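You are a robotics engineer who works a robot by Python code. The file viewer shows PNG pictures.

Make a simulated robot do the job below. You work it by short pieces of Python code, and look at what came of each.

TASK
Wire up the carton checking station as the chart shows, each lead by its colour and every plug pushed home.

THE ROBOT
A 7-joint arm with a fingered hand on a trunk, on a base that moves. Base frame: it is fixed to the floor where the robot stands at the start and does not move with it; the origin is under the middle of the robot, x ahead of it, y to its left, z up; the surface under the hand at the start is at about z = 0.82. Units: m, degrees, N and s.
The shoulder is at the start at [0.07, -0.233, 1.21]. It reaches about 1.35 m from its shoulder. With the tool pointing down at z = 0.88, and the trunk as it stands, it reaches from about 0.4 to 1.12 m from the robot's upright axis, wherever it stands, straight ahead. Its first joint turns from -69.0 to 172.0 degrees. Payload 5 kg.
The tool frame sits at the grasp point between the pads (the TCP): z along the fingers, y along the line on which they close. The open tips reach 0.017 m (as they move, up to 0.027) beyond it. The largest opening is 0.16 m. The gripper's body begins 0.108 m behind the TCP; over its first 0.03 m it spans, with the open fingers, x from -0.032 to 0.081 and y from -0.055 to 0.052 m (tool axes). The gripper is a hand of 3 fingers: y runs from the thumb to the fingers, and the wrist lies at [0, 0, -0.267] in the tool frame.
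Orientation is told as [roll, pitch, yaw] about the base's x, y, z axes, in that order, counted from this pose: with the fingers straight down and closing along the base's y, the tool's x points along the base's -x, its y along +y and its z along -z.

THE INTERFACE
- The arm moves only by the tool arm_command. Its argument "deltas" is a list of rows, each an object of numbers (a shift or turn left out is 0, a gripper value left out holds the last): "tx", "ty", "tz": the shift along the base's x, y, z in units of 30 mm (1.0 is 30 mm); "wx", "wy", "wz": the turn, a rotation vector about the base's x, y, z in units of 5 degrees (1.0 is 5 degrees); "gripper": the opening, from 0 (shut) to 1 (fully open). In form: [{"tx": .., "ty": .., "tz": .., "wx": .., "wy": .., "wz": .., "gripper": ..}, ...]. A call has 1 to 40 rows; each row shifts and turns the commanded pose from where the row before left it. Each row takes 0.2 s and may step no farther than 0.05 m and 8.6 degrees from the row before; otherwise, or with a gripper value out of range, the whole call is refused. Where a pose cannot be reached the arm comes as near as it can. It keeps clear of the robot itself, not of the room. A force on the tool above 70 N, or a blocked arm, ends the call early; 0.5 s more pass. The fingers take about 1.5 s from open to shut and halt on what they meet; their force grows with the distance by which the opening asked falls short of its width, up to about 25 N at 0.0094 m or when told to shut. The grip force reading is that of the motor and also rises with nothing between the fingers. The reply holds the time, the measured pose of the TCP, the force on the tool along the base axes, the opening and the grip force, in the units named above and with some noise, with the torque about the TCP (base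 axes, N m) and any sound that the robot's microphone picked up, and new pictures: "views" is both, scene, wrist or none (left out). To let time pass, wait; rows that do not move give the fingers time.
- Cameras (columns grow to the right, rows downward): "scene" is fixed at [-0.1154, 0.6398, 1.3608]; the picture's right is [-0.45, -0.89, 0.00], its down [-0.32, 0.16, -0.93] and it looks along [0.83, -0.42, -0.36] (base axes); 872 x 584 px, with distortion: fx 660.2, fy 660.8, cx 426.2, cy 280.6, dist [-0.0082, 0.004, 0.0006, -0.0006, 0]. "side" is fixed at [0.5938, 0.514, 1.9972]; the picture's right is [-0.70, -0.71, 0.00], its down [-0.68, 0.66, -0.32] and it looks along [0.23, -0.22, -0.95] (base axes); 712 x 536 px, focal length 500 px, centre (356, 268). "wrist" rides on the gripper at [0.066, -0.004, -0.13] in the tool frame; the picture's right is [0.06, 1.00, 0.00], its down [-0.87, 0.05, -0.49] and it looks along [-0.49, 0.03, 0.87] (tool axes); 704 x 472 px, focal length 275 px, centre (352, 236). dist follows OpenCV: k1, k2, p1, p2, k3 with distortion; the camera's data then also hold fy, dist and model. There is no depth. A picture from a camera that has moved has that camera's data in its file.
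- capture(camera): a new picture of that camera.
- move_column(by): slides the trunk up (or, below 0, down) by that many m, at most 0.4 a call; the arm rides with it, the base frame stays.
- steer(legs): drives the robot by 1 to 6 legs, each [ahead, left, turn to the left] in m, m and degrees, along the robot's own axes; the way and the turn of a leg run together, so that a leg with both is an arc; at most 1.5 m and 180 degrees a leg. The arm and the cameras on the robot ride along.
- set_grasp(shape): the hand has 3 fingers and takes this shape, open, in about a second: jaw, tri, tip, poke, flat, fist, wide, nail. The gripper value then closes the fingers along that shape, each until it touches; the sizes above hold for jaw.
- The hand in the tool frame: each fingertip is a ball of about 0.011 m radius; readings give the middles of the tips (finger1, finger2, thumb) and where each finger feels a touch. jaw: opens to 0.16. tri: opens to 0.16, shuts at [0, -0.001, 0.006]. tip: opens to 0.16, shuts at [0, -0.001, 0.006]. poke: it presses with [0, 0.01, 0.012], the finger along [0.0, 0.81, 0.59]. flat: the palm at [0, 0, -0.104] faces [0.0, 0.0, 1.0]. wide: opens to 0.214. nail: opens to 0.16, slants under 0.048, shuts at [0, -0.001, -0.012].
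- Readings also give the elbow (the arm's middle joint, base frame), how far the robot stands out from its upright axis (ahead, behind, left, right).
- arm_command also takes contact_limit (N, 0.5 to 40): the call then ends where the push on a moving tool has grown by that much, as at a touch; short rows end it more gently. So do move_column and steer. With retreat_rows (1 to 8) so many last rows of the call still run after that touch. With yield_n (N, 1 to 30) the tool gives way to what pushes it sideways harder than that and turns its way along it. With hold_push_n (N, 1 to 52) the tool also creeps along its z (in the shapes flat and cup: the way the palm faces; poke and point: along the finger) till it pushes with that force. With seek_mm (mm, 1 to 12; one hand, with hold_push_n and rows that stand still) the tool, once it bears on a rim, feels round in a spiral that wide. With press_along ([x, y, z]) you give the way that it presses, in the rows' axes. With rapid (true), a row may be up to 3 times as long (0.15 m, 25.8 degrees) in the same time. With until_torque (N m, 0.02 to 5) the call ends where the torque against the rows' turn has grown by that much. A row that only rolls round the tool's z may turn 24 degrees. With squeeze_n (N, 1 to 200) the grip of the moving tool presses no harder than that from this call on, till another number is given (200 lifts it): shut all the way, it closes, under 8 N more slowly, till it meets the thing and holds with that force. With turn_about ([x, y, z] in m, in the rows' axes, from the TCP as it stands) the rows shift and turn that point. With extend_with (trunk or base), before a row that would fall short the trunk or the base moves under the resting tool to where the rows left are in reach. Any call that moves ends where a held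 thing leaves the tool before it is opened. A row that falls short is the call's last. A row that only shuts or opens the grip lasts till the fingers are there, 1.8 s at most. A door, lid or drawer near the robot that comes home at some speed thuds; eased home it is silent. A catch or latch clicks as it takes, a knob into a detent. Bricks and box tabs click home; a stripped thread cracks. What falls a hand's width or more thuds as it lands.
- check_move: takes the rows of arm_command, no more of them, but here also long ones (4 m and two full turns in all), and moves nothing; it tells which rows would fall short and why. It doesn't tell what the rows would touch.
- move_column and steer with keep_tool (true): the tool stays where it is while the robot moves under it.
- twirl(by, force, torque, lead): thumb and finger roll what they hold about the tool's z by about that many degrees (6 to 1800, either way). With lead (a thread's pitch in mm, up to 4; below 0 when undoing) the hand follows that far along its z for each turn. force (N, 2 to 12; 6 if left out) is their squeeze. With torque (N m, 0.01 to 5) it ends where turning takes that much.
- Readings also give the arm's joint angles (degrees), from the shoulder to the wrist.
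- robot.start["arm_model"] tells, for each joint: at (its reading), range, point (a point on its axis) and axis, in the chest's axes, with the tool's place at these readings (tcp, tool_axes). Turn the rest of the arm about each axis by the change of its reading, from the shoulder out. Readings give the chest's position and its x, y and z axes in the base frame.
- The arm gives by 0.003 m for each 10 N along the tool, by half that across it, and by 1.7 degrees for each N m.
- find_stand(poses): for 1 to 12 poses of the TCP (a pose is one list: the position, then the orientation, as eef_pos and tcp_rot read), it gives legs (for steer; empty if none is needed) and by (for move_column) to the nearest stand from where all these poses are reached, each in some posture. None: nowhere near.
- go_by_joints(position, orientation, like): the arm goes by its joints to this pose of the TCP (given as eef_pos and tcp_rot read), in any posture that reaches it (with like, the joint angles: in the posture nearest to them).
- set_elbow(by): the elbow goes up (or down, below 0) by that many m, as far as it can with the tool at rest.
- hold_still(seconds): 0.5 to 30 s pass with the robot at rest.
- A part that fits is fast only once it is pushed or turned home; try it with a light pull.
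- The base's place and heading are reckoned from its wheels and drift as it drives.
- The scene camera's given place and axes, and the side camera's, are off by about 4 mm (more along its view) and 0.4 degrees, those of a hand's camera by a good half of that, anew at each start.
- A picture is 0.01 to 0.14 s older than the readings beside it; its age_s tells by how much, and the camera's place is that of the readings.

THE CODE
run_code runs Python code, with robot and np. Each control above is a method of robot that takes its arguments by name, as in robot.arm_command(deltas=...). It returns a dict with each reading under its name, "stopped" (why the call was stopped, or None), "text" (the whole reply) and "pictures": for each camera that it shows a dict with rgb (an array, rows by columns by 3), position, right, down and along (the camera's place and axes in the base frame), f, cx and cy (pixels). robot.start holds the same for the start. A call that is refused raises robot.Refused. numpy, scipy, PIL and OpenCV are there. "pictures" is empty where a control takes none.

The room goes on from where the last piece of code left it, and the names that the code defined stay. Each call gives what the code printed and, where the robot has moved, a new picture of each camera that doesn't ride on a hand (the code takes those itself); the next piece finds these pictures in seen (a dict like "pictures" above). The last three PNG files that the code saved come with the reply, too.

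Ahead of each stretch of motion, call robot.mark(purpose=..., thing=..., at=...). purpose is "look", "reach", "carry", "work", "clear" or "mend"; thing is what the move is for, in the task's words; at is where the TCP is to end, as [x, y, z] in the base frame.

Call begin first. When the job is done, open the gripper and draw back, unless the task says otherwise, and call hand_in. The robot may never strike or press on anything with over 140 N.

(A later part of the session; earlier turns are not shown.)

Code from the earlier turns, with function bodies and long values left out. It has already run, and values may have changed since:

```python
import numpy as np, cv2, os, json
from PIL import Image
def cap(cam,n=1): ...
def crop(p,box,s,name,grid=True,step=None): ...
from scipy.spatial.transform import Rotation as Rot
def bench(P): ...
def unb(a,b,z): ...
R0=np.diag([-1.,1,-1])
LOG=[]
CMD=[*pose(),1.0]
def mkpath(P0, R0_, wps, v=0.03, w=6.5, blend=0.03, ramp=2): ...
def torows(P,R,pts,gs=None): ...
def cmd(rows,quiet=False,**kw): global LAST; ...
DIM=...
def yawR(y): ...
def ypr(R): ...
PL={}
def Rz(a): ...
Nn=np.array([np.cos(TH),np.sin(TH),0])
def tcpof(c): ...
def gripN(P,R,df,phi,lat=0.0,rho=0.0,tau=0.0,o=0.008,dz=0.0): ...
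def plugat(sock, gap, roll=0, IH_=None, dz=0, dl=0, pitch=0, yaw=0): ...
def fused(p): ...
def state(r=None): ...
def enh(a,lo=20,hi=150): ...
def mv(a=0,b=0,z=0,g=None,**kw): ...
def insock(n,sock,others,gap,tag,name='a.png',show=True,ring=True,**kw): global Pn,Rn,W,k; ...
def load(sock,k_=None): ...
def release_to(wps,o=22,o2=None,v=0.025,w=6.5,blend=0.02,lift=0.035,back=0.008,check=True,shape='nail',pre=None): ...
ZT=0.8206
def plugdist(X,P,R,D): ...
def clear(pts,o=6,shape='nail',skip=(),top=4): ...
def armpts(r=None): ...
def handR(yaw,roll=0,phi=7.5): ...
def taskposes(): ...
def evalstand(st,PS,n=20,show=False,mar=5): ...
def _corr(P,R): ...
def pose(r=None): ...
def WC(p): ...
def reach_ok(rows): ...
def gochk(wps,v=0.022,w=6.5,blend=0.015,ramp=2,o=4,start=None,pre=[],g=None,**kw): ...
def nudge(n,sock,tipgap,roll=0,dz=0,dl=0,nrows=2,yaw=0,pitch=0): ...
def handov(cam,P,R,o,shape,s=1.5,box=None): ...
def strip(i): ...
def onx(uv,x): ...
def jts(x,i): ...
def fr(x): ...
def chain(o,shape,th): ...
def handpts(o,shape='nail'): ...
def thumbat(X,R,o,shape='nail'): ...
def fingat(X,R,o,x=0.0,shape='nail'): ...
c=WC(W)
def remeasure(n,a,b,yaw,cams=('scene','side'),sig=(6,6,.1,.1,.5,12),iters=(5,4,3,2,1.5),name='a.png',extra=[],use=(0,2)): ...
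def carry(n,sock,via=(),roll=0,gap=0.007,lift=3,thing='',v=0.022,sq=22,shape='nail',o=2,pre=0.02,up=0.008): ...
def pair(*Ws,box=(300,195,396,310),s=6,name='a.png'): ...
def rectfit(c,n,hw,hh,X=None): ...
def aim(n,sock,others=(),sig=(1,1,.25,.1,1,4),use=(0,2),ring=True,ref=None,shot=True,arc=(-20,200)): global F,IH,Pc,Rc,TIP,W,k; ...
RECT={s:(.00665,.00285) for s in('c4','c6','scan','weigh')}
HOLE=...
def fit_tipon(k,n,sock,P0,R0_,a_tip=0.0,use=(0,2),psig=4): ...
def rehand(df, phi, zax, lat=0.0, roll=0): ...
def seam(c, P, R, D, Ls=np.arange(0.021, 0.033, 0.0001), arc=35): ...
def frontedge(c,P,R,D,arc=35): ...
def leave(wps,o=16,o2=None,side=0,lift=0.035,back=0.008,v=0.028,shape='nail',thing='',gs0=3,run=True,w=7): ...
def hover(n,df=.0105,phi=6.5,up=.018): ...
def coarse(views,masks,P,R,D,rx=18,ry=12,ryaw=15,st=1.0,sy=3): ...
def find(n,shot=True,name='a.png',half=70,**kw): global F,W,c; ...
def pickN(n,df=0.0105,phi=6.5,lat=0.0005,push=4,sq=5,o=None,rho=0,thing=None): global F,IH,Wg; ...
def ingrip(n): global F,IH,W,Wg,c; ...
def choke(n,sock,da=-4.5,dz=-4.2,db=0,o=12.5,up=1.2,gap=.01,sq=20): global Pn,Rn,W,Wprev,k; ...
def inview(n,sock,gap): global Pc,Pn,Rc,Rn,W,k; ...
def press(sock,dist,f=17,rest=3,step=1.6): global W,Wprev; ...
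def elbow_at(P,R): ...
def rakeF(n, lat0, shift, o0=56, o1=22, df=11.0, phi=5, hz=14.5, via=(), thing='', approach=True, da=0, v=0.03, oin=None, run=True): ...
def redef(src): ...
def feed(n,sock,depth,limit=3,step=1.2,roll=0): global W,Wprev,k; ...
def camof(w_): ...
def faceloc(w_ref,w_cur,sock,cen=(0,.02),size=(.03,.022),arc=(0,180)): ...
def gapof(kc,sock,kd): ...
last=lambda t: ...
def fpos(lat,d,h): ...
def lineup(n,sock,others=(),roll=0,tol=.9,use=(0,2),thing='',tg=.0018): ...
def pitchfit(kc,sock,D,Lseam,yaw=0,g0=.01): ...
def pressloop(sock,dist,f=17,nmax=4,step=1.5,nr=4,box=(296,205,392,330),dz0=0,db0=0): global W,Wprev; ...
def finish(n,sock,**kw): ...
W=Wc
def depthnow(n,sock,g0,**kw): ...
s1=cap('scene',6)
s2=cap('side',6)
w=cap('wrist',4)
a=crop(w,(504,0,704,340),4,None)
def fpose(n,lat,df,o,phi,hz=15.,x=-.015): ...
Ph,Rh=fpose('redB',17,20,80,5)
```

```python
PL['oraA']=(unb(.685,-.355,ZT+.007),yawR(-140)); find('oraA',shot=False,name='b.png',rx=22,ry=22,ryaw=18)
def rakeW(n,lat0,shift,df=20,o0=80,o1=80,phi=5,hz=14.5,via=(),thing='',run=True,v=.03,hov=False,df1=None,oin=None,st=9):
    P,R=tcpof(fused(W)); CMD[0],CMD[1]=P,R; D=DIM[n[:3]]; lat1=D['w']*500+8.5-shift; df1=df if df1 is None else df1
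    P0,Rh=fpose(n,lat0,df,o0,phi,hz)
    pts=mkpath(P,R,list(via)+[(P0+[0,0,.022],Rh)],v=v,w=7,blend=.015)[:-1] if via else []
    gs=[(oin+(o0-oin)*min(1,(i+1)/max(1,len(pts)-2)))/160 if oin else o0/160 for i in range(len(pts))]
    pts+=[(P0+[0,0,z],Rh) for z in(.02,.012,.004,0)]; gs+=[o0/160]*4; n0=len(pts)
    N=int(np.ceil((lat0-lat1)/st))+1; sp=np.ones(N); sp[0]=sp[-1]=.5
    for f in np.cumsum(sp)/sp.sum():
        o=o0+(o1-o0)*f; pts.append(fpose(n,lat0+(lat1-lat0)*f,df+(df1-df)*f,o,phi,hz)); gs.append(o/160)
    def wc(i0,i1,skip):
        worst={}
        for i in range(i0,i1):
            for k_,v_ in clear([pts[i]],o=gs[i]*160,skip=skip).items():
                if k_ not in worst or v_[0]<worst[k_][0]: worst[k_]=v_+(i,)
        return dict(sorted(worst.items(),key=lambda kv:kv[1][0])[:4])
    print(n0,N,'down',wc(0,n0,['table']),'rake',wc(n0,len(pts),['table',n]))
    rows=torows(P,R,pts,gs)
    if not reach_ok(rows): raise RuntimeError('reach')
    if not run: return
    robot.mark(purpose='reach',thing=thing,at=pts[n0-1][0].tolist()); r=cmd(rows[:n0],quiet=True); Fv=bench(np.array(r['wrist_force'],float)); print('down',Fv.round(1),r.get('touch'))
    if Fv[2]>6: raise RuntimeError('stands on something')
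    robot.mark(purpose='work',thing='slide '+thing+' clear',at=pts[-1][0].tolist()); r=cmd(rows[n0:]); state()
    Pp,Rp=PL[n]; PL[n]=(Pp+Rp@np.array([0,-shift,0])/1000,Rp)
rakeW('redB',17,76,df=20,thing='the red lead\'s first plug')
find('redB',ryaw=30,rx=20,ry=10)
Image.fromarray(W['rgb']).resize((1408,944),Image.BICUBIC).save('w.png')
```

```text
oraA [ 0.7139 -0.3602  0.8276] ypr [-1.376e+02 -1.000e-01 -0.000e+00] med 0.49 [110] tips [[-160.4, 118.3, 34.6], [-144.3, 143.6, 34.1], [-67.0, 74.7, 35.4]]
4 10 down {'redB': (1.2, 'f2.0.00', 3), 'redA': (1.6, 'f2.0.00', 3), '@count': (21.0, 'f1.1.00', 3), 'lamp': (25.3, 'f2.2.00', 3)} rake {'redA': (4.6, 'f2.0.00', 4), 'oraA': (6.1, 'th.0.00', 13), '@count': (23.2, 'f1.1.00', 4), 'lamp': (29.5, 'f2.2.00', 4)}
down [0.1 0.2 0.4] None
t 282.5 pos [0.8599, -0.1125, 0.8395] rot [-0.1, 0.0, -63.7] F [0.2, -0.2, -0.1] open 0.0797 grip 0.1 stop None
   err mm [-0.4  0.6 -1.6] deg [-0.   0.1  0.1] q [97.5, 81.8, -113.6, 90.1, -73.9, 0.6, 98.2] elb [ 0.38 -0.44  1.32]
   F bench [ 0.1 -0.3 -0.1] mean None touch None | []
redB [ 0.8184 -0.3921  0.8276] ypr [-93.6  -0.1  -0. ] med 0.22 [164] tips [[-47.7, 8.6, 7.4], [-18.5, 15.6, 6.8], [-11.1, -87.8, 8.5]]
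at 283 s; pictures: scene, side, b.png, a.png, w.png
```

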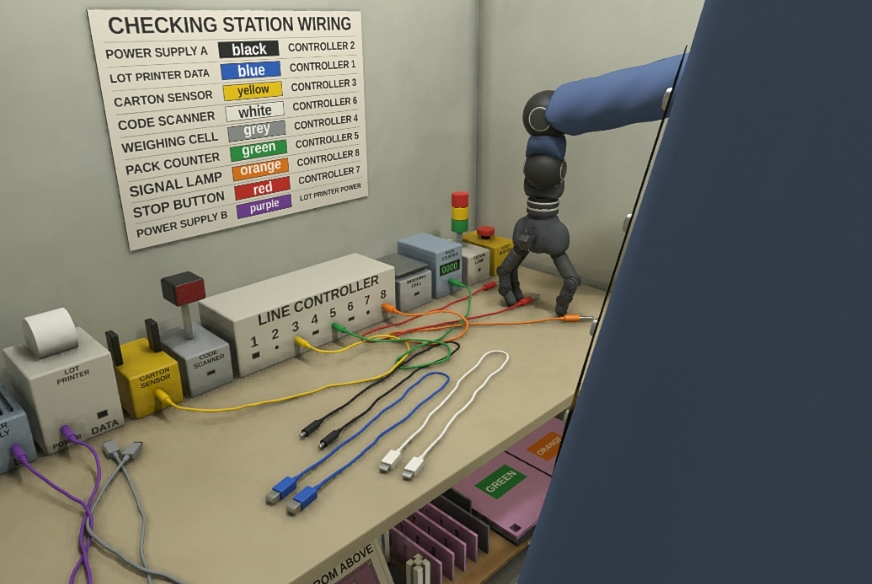

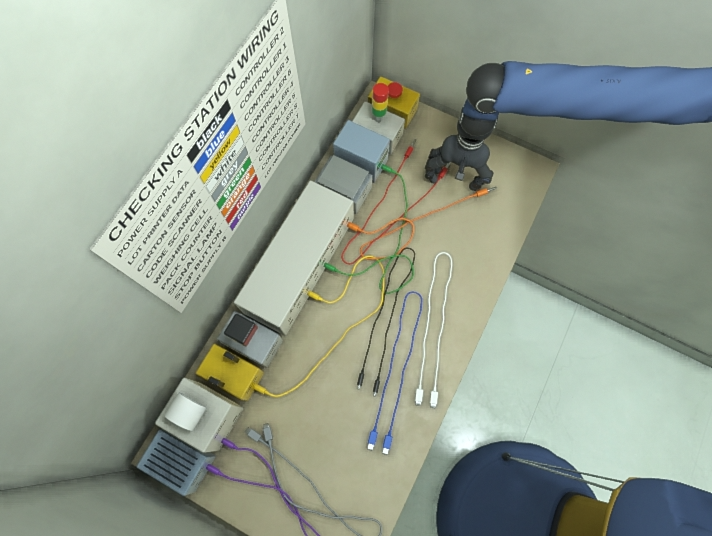

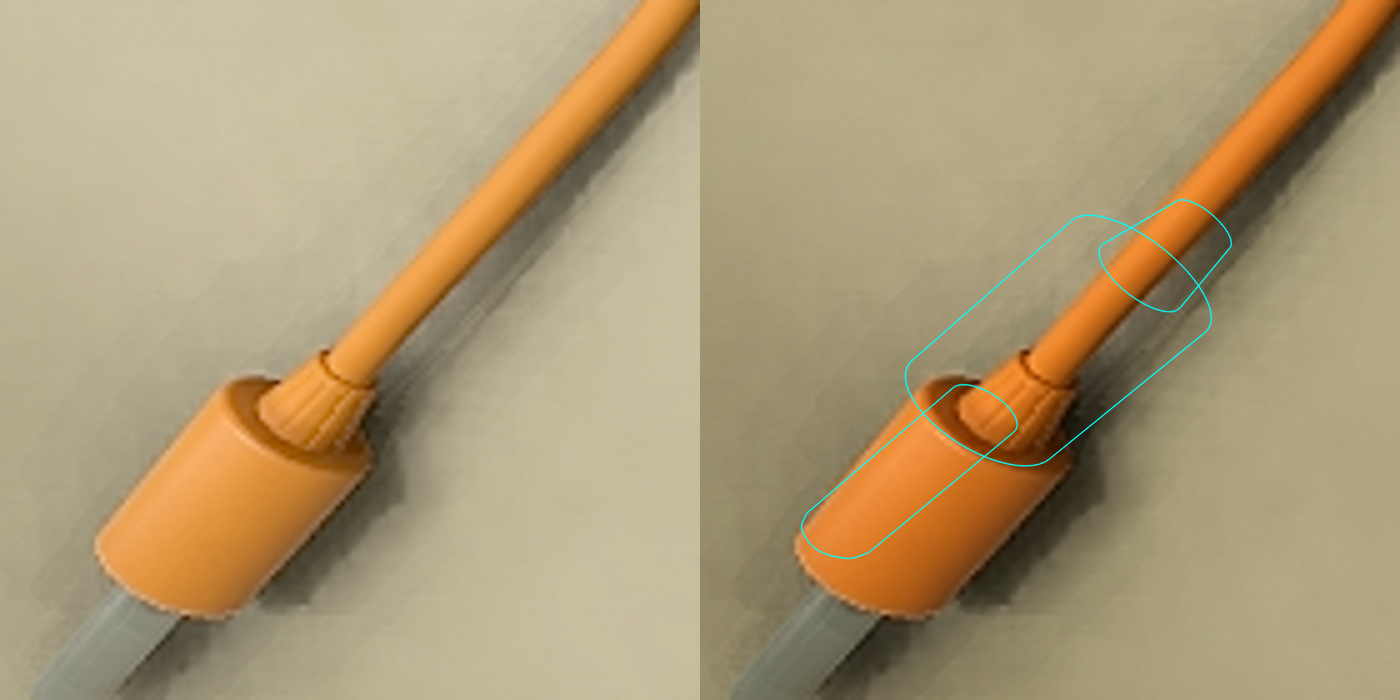

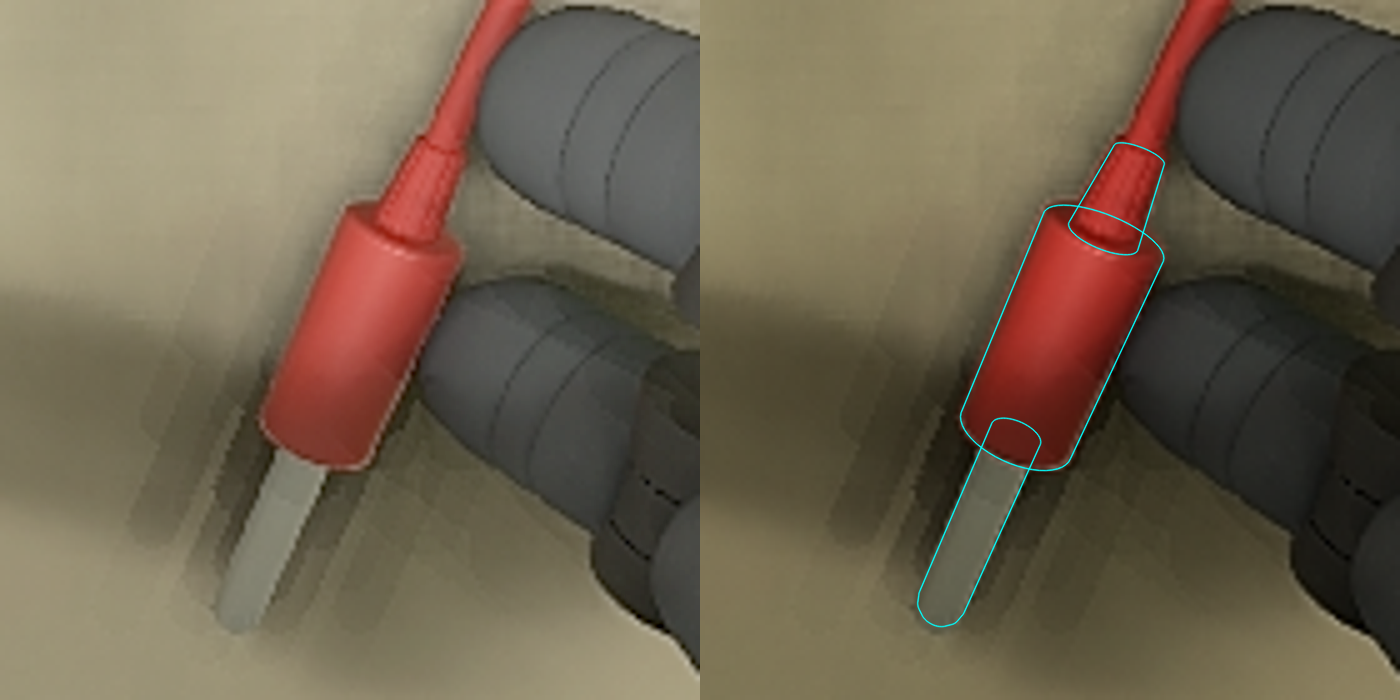

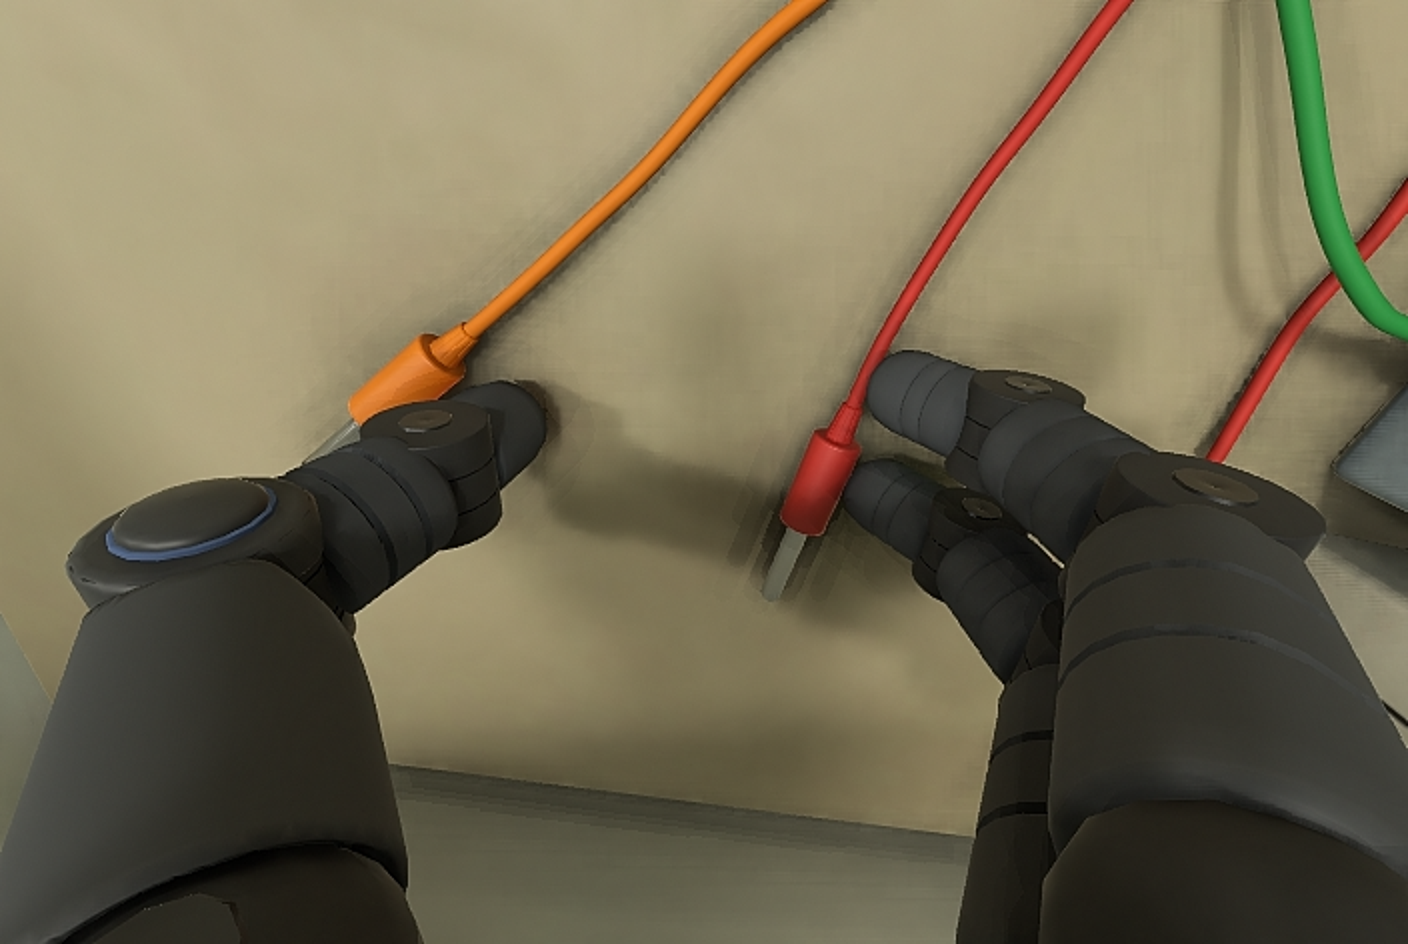

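```python
PL['oraA']=(unb(.695,-.381,ZT+.007),yawR(-133)); find('oraA',shot=False,name=None,rx=8,ry=8,ryaw=12)
P,R=tcpof(fused(W))
rakeW('redA',19,43,df=17,o0=150,o1=108,via=[(P+Nn*.004+[0,0,.024],R)],oin=80,thing='the red lead\'s other plug',v=.02)
find('redA',ryaw=30,rx=20,ry=10); find('redB',shot=False,name=None,rx=6,ry=6)
Image.fromarray(W['rgb']).resize((1408,944),Image.BICUBIC).save('w.png')
```

```text
oraA [ 0.6962 -0.3829  0.8275] ypr [-131.7    0.     0. ] med 0.04 [68] tips [[-117.2, 74.6, 7.3], [-98.6, 98.1, 6.8], [-28.9, 21.4, 8.6]]
10 7 down {'redA': (3.0, 'f2.0.00', 9), 'oraA': (3.4, 'th.0.00', 0), 'redB': (11.3, 'f2.0.00', 0), 'lamp': (13.0, 'f2.0.00', 6)} rake {'lamp': (16.9, 'f2.0.00', 10), 'count': (22.4, 'f1.0.00', 10), 'redB': (29.3, 'th.0.00', 10), '@count': (36.0, 'f1.0.67', 10)}
down [-0.4  0.   0.4] None
t 286.9 pos [0.9118, -0.1098, 0.84] rot [-0.2, 0.2, -66.8] F [2.0, -0.6, 0.2] open 0.1103 grip 1.2 stop None
   err mm [ 0.2  1.3 -1.1] deg [ 0.1  0.3 -0.1] q [97.2, 76.9, -114.3, 81.8, -73.0, 3.8, 98.1] elb [ 0.42 -0.42  1.33]
   F bench [ 1.7 -1.2  0.2] mean None touch None | []
redA [ 0.8803 -0.4049  0.8275] ypr [-97.3  -0.   -0. ] med 0.15 [170] tips [[-45.6, 9.2, 7.4], [-17.0, 15.9, 7.3], [-2.4, -116.8, 8.9]]
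redB [ 0.8184 -0.3917  0.8274] ypr [-99.6  -0.1   0. ] med 0.17 [195] tips [[-43.2, 70.7, 7.5], [-14.8, 78.4, 7.4], [5.0, -53.5, 9.0]]
at 287 s; pictures: scene, side, a.png, w.png
```

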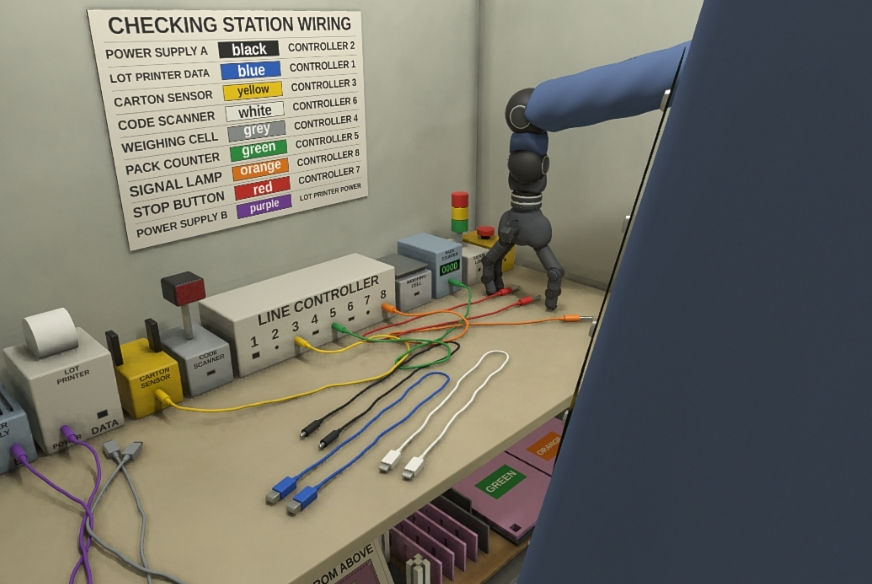

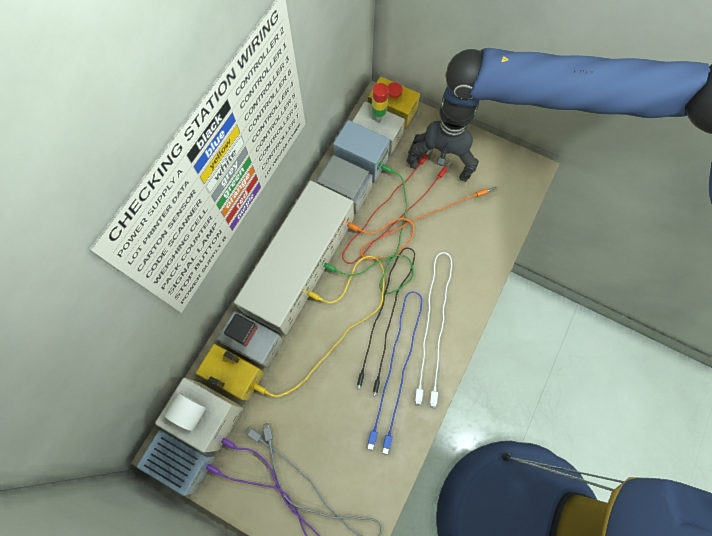

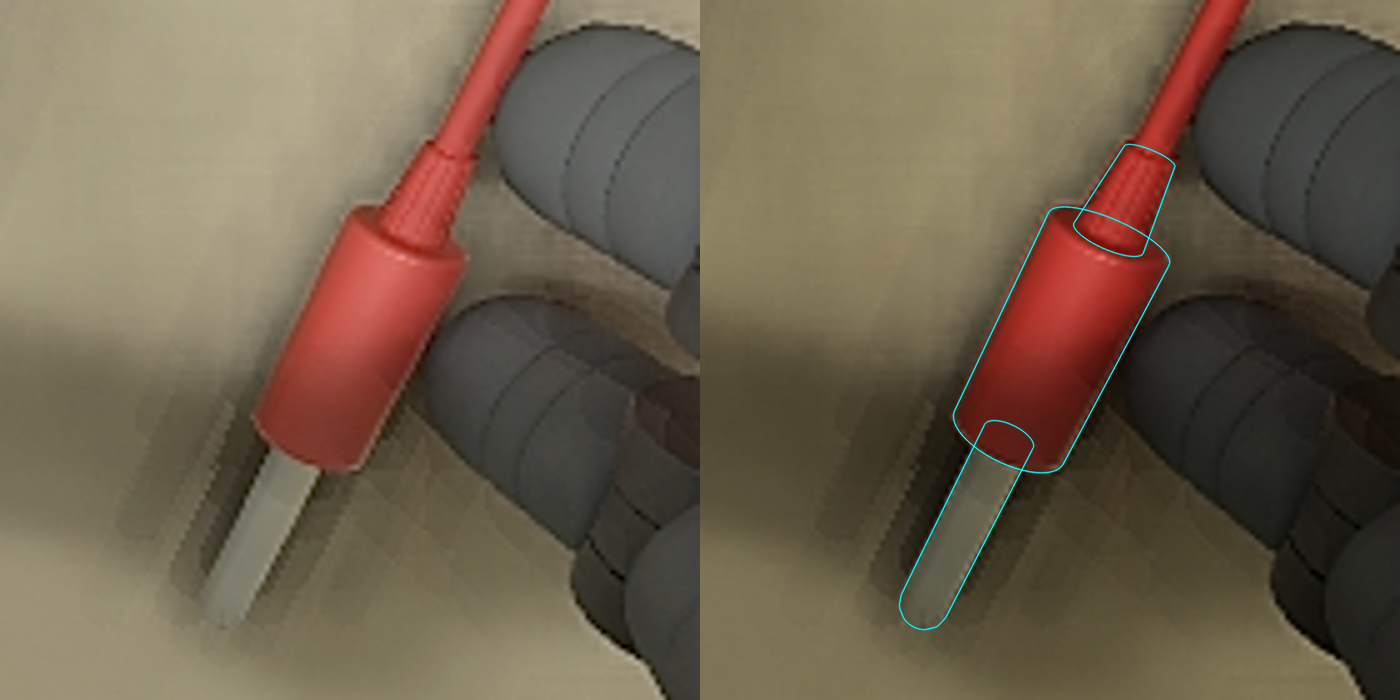

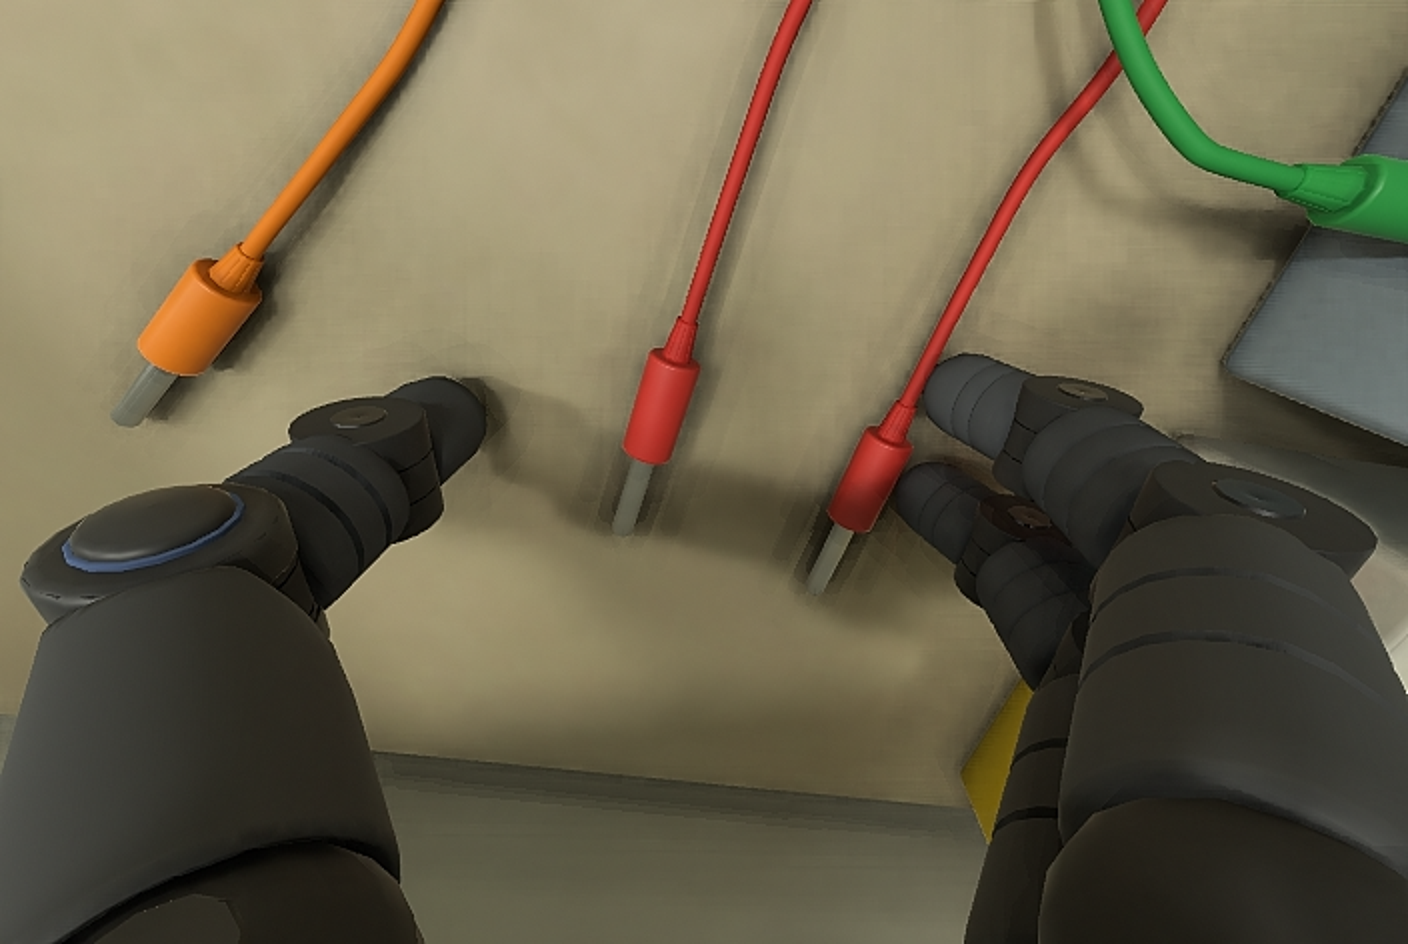

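```python
def onplane(c,u,v,z=ZT):
    d=c.ray(np.array([u,v],float)) if hasattr(c,'ray') else None
    return c.p+d*(z-c.p[2])/d[2]
print([m for m in dir(c) if not m.startswith('_')])
try:
    for uv in((190,376),(300,387),(480,404),(190,392),(480,420)): print(uv,bench(onplane(c,*uv)).round(4))
except Exception as e: print(e)
for o in(22,24,26):
    Pg,Rg=gripN(*PL['redA'],.0115,7.5,lat=.0005); print(o,clear([(Pg,Rg)],o=o,skip=['table']))
IHr=(Rg.T@(PL['redA'][0]-Pg),Rg.T@PL['redA'][1])
for roll in(0,-5,-10): print(roll,clear([plugat('stop',0,roll=roll,IH_=IHr)],o=14),clear([plugat('stop',.036,roll=roll,IH_=IHr)],o=14))
for roll in(0,-10,-14,-18): print(roll,clear([plugat('c7',0,roll=roll,IH_=IHr)],o=14))
for rows,kw,r in LOG[-60:]:
    if 'hold_push_n' in kw or 'squeeze_n' in kw: print(r['time'] if 'time' in r else '',len(rows),{k:v for k,v in kw.items() if k!='press_along'},r['opening'],r['finger_force'],bench(np.array(r['wrist_force'],float)).round(1))
```

```text
['R', 'adj', 'copy', 'cx', 'cy', 'd', 'dist', 'f', 'fy', 'onplane', 'onz', 'p', 'proj', 'ray', 'rgb', 'sm']
(190, 376) [ 0.7218 -0.5541  0.8206]
(300, 387) [ 0.814  -0.5549  0.8206]
(480, 404) [ 0.977  -0.5547  0.8206]
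(190, 392) [ 0.7187 -0.5775  0.8206]
(480, 420) [ 0.9871 -0.5801  0.8206]
22 {'redB': (0.6, 'th.1.00'), 'redA': (5.4, 'th.0.00'), 'lamp': (6.5, 'f2.2.00'), 'count': (14.0, 'f1.2.00')}
24 {'redB': (-0.0, 'th.1.00'), 'lamp': (5.9, 'f2.2.00'), 'redA': (6.3, 'th.0.00'), 'count': (13.6, 'f1.2.00')}
26 {'redB': (-0.7, 'th.1.00'), 'lamp': (5.4, 'f2.2.00'), 'redA': (7.3, 'th.0.00'), 'count': (13.2, 'f1.2.00')}
0 {'stop': (1.4, 'f2.0.00'), 'lamp': (4.7, 'f2.1.33'), 'wallR': (6.1, 'th.2.00'), 'table': (22.8, 'f1.0.00')} {'wallR': (6.1, 'th.2.00'), 'table': (22.8, 'f1.0.00'), 'redA': (27.2, 'f1.1.00'), 'stop': (37.4, 'f2.0.00')}
-5 {'stop': (1.4, 'f2.0.00'), 'lamp': (4.6, 'f2.1.33'), 'wallR': (10.6, 'th.2.00'), 'table': (21.1, 'f2.0.00')} {'wallR': (10.6, 'th.2.00'), 'table': (21.1, 'f2.0.00'), 'redA': (23.8, 'f1.1.00'), 'stop': (37.4, 'f2.0.00')}
-10 {'stop': (1.4, 'f2.0.00'), 'lamp': (4.6, 'f2.1.17'), 'wallR': (15.4, 'th.2.00'), 'table': (19.4, 'f2.0.00')} {'wallR': (15.4, 'th.2.00'), 'table': (19.4, 'f2.0.00'), 'redA': (20.6, 'f1.1.00'), 'stop': (37.4, 'f2.0.00')}
0 {'@c8': (-8.4, 'th.0.67'), 'ctl': (1.4, 'f2.0.00'), 'weigh': (10.8, 'th.2.00'), '@c5': (19.4, 'f2.1.17')}
-10 {'@c8': (-2.1, 'th.0.67'), 'ctl': (1.4, 'f2.0.00'), '@c5': (10.8, 'f2.1.50'), 'weigh': (18.6, 'th.2.00')}
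-14 {'@c8': (0.4, 'th.0.50'), 'ctl': (1.4, 'f2.0.00'), '@c5': (7.0, 'f2.1.67'), 'table': (18.1, 'f2.0.00')}
-18 {'ctl': (1.2, 'f2.2.83'), '@c8': (2.6, 'th.0.50'), '@c5': (2.6, 'f2.1.67'), 'table': (16.8, 'f2.0.00')}
 7 {'squeeze_n': 20} 0.0034 20.2 [-2.4  0.4 -0.5]
 8 {'hold_push_n': 17} 0.0012 19.9 [-16.7  -0.1   3.4]
 6 {'hold_push_n': 17} 0.001 20.2 [-14.8   2.    0.2]
 6 {'hold_push_n': 18} 0.001 19.9 [-16.7  -0.5   0.4]
 2 {'hold_push_n': 4} 0.0214 0.1 [-1.4 -0.2  5.4]
 3 {'hold_push_n': 4, 'squeeze_n': 5} 0.0084 5.0 [ 1.5 -0.6  4.3]
 24 {'squeeze_n': 7} 0.0067 7.3 [-0.2 -0.2  0.2]
 2 {'squeeze_n': 20} 0.0052 20.3 [ 0.6 -0.2  0.1]
 7 {'hold_push_n': 15} 0.0049 19.7 [-16.2  -1.2   4.5]
 4 {'hold_push_n': 16} 0.0048 19.6 [-14.7  -1.9   3.8]
 4 {'hold_push_n': 16} 0.0044 20.2 [-9.8 -1.6  0.1]
 3 {'hold_push_n': 16} 0.0044 19.9 [-14.4  -1.6   1.9]
 2 {'hold_push_n': 4} 0.0176 0.1 [0.  2.1 4.3]
 3 {'hold_push_n': 4, 'squeeze_n': 5} 0.0049 4.8 [0.1 0.2 3.5]
 19 {'squeeze_n': 6} 0.0049 5.9 [-0.4 -0.5 -0.3]
 3 {'hold_push_n': 3.5} 0.0044 6.0 [-3.1 -0.6  0.5]
 7 {'squeeze_n': 20} 0.0031 13.6 [-0.   0.9 -1.5]
 4 {'hold_push_n': 17} 0.0028 19.6 [-9.5  0.9  0.7]
 4 {'hold_push_n': 17} 0.0028 19.9 [-17.2   0.5  -0.6]
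 2 {'hold_push_n': 4} 0.0191 0.1 [ 0.1 -1.6  3.3]
 3 {'hold_push_n': 4, 'squeeze_n': 5} 0.0057 4.7 [0.2 1.  3.7]
 16 {'squeeze_n': 6} 0.004 6.6 [-0.2  0.1  0. ]
 7 {'squeeze_n': 20} 0.0037 20.1 [-0.1 -0.8 -1.1]
 4 {'hold_push_n': 17} 0.0016 20.2 [-20.3   1.5   1.8]
 5 {'hold_push_n': 17} 0.0016 20.3 [-14.4  -1.    2.1]
 5 {'hold_push_n': 17} 0.0016 20.7 [-19.3   0.3   2.4]
 4 {'hold_push_n': 17} 0.0015 20.2 [-17.4  -0.2   1.3]
 3 {'hold_push_n': 13} 0.0013 19.9 [-10.4  -1.7  -1.6]
 6 {'hold_push_n': 17} 0.0014 19.9 [-17.6   0.5   1.9]
at 287 s; pictures: none, as the robot has not moved
```

```python
P,R=tcpof(fused(W)); CMD[0],CMD[1]=P,R
Pg,Rg=gripN(*PL['redA'],.0115,7.5,lat=.0012); Ph=Pg+[0,0,.018]
fs=[0,.06,.2,.42,.66,.86,1]; zs=[.012,.016,.016,.014,.010,.005,0]; os_=[108,92,72,52,34,20,20]
w_=Rot.from_matrix(Rg@R.T).as_rotvec()
pts=[(P+(Ph-P)*f+[0,0,z],Rot.from_rotvec(w_*f).as_matrix()@R) for f,z in zip(fs,zs)]
for p_,o in zip(pts,os_): print(o,clear([p_],o=o,top=3))
robot.mark(purpose='reach',thing="the red lead's plug for the stop button",at=Pg.tolist())
cmd(torows(P,R,pts,[o/160 for o in os_]))
find('redA',rx=6,ry=6,ryaw=9); find('redB',shot=False,name='b.png',rx=6,ry=6,ryaw=9)
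Pg,Rg=gripN(*PL['redA'],.0115,7.5,lat=.0012); print(clear([(Pg,Rg)],o=20,skip=['table']))
```

```text
108 {'redA': (7.7, 'f2.0.00'), 'table': (15.7, 'f2.0.00'), 'redB': (37.6, 'th.0.00')}
92 {'redA': (8.2, 'f2.0.00'), 'table': (19.5, 'f2.0.00'), 'redB': (29.4, 'th.0.00')}
72 {'redA': (9.5, 'f2.0.00'), 'redB': (17.9, 'th.0.00'), 'table': (22.0, 'f2.0.00')}
52 {'redB': (15.1, 'th.0.00'), 'redA': (16.0, 'f2.0.00'), 'table': (28.5, 'f2.0.00')}
34 {'redA': (17.1, 'f2.0.00'), 'redB': (18.7, 'th.0.17'), 'lamp': (22.9, 'f2.2.00')}
20 {'redA': (13.1, 'f2.0.00'), 'lamp': (14.2, 'f2.2.00'), 'redB': (18.0, 'th.1.00')}
20 {'lamp': (6.4, 'f2.2.00'), 'redA': (12.4, 'th.0.00'), 'count': (14.0, 'f1.2.00')}
t 288.8 pos [0.9605, -0.093, 0.8367] rot [0.2, -0.1, -72.0] F [-1.0, 0.9, 0.9] open 0.0255 grip 0.0 stop None
   err mm [1.1 1.7 0.5] deg [-0.  -0.2 -0. ] q [96.6, 71.2, -115.6, 74.2, -71.6, 6.7, 101.8] elb [ 0.47 -0.4   1.33]
redA [ 0.8802 -0.4047  0.8276] ypr [-98.9  -0.    0. ] med 0.24 [182] tips [[-43.5, 18.6, 20.7], [-13.8, 22.7, 20.3], [-20.3, -26.4, 22.0]]
redB [ 0.819  -0.391   0.8276] ypr [-99.2   0.   -0. ] med 0.18 [75] tips [[-39.9, 81.0, 20.7], [-10.2, 85.3, 20.3], [-16.5, 36.1, 22.0]]
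{'redB': (1.8, 'th.1.00'), 'redA': (3.7, 'th.0.00'), 'lamp': (5.6, 'f1.2.00'), 'count': (14.5, 'f1.2.00')}
at 289 s; pictures: scene, side, a.png, b.png
```

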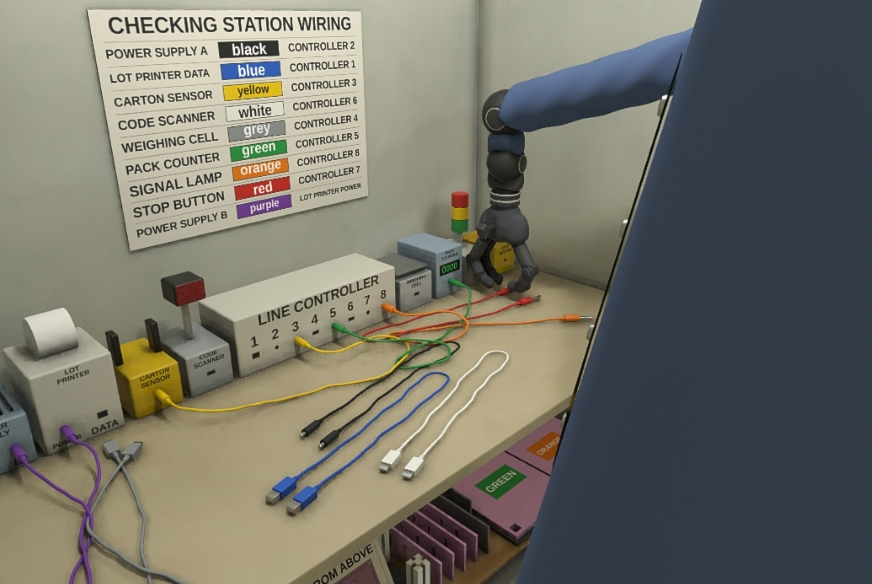

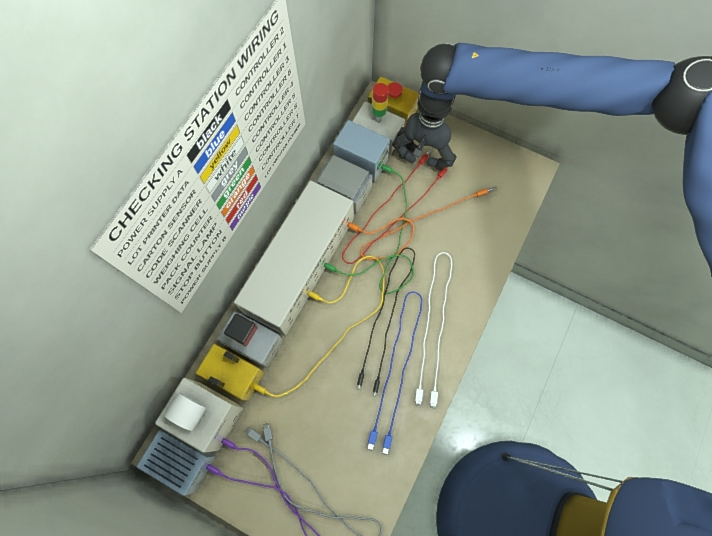

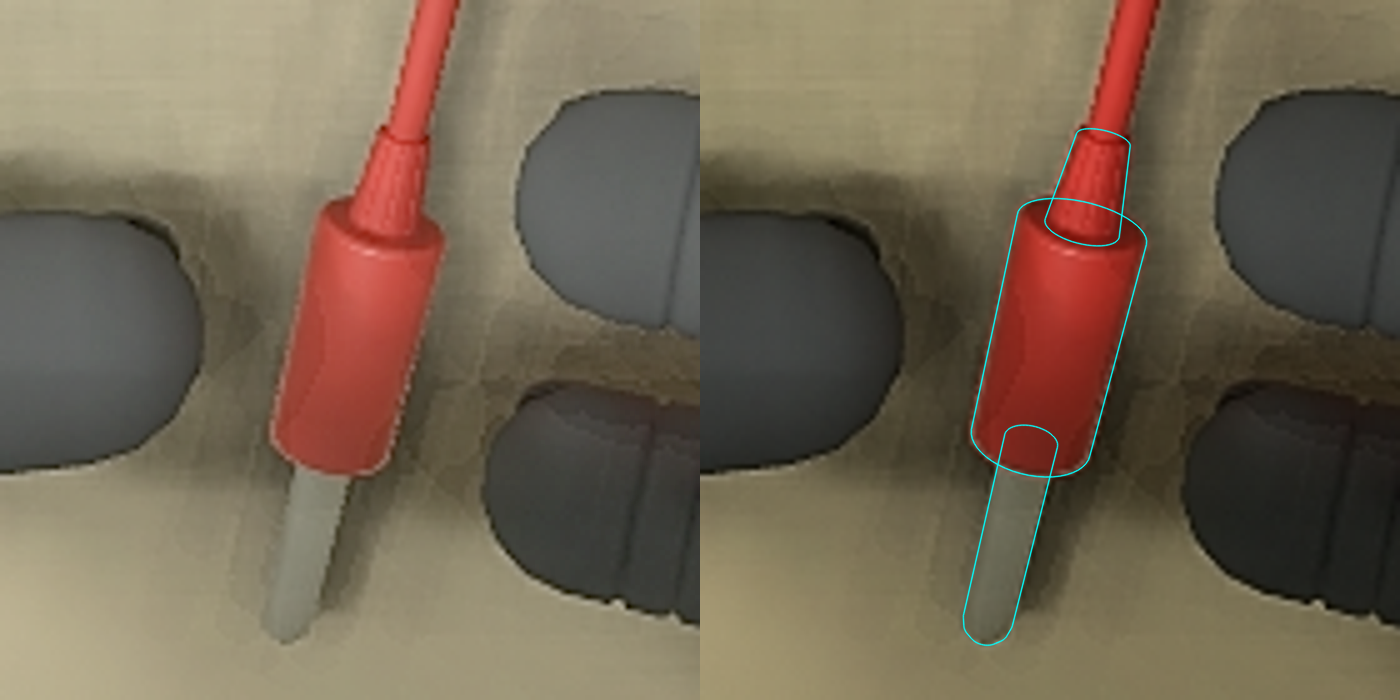

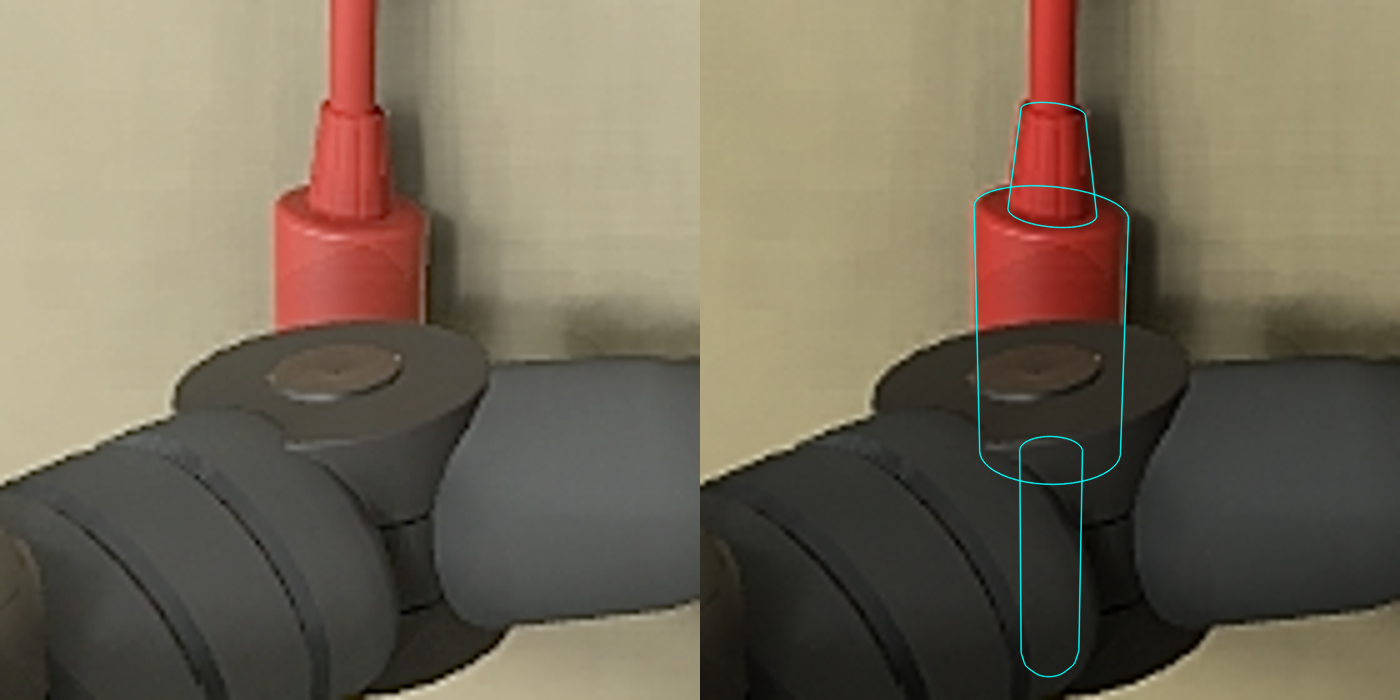

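```python
pickN('redA',df=.0118,phi=7.5,lat=.0012,thing="the red lead's plug for the stop button")
```

```text
down [0.9613, -0.0957, 0.8184] [-0.1, -0.5, 3.6] [None, [-0.0144, 0.0178, -0.0012], [0.0006, -0.0229, -0.0011]]
t 291.9 pos [0.9626, -0.0963, 0.8199] rot [0.1, 0.1, -73.5] F [-0.7, -0.6, 3.6] open 0.0085 grip 4.8 stop None
   err mm [ 1.5 -2.6  0.7] deg [ 0.1 -0.1  0.1] q [94.5, 70.7, -115.3, 73.1, -69.9, 7.0, 103.0] elb [ 0.48 -0.39  1.32]
   F bench [-0.8 -0.4  3.6] mean [0.13, 0.2, 4.17] touch [[0.0136, 0.0095, -0.0047], [-0.0145, 0.0093, -0.0065], [-0.0012, -0.0117, -0.0068]] | []
redA ypr [-98.   -0.1   0. ] med 0.16 [136] tips [[-41.0, 10.6, 3.6], [-10.7, 16.7, 3.1], [-22.8, -16.8, 4.7]]
in hand [-24.1  -3.   -8.9] [-6.7 -0.2 -0.1]
at 292 s; pictures: scene, side, b.png
```

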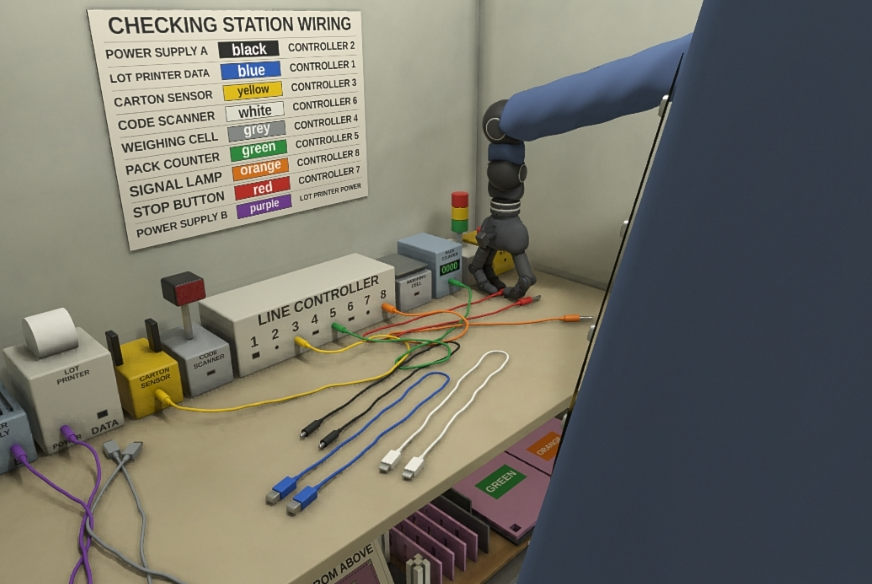

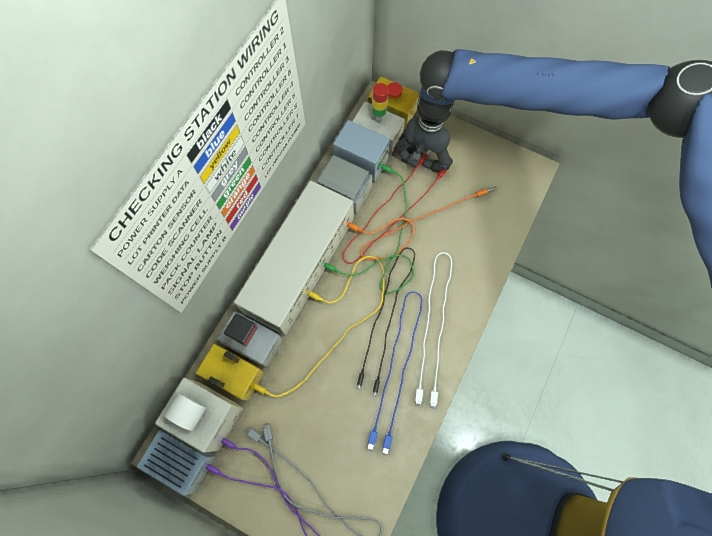

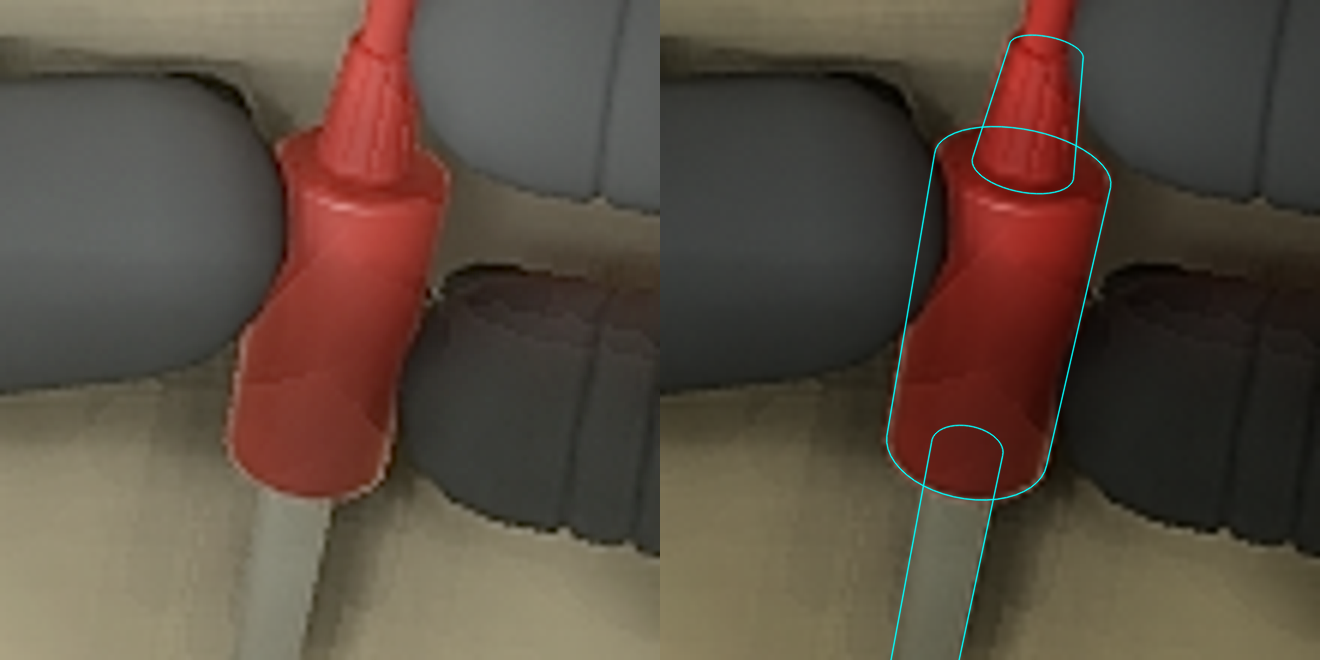

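```python
carry('redA','stop',via=[(unb(.872,-.445,.856),handR(-48,-2,6.7))],roll=-5,gap=.006,sq=7,thing="red lead to the stop button")
print(HOLE,RECT)
aim('redA','stop',others=['lamp'])
Image.fromarray(W['rgb']).resize((1408,944),Image.BICUBIC).save('w.png')
```

```text
19 rows {'lamp': (11.1, 'f2.2.00'), 'wallR': (14.5, 'th.2.00'), 'count': (19.9, 'f1.2.00'), 'redB': (28.4, 'th.1.00')} end {'wallR': (14.5, 'th.2.00'), 'table': (21.9, 'f2.0.00'), 'stop': (36.6, 'f2.0.00'), 'lamp': (39.6, 'f2.1.33')} home {'stop': (0.3, 'f2.0.00'), 'lamp': (3.3, 'f2.1.50'), 'wallR': (14.5, 'th.2.00'), 'table': (21.9, 'f2.0.00')}
lift 0.0086 5.4 [[0.0133, 0.0041, -0.0086], [-0.0142, 0.0048, -0.0103], [-0.0002, -0.0076, -0.0111]]
t 297.2 pos [1.0149, -0.1938, 0.8402] rot [-5.1, 0.5, 24.5] F [0.7, 0.3, 0.2] open 0.0073 grip 7.3 stop None
   err mm [-2.9  1.5 -2.5] deg [-0.1 -0.3  0. ] q [99.6, 67.0, -125.5, 59.3, -68.4, 11.1, -4.0] elb [ 0.5  -0.38  1.34]
   F bench [0.8 0.1 0.2] mean None touch [[0.0124, 0.0048, -0.0091], [-0.0137, 0.0052, -0.0088], [-0.0013, -0.0067, -0.0112]] | []
[[0.0147, 0.0145, -0.0121], [-0.0149, 0.0137, -0.0109], [0.0003, -0.0158, -0.0143]]
{'psA': 0.00325, 'psB': 0.00325, 'prP': 0.00325, 'c2': 0.00325, 'c3': 0.0022, 'carton': 0.0022, 'c5': 0.0022, 'count': 0.0022, 'c7': 0.0036, 'c8': 0.0036, 'lamp': 0.0036, 'stop': 0.0036} {'c4': (0.00665, 0.00285), 'c6': (0.00665, 0.00285), 'scan': (0.00665, 0.00285), 'weigh': (0.00665, 0.00285), 'c1': (0.0066, 0.0046), 'prD': (0.0066, 0.0046)}
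loc shift [-0.06 -0.3   1.12] [-0.08 -0.09  0.17] {'stop': [0.0, -0.0], 'lamp': [-2.1, 6.1]}
in hand [-23.5  -3.8  -8.7] [-10.   -0.   -0.1] [0.21 0.12 0.22 0.1  0.94 0.39] tips [[-40.8, 11.4, 3.4], [-11.5, 15.7, 2.2], [-21.4, -16.0, 5.5]]
tip rel socket [-7.6 -2.8 -1.4] ypr [-3.1 -0.5 -5.3]
at 297 s; pictures: scene, side, a.png, w.png
```

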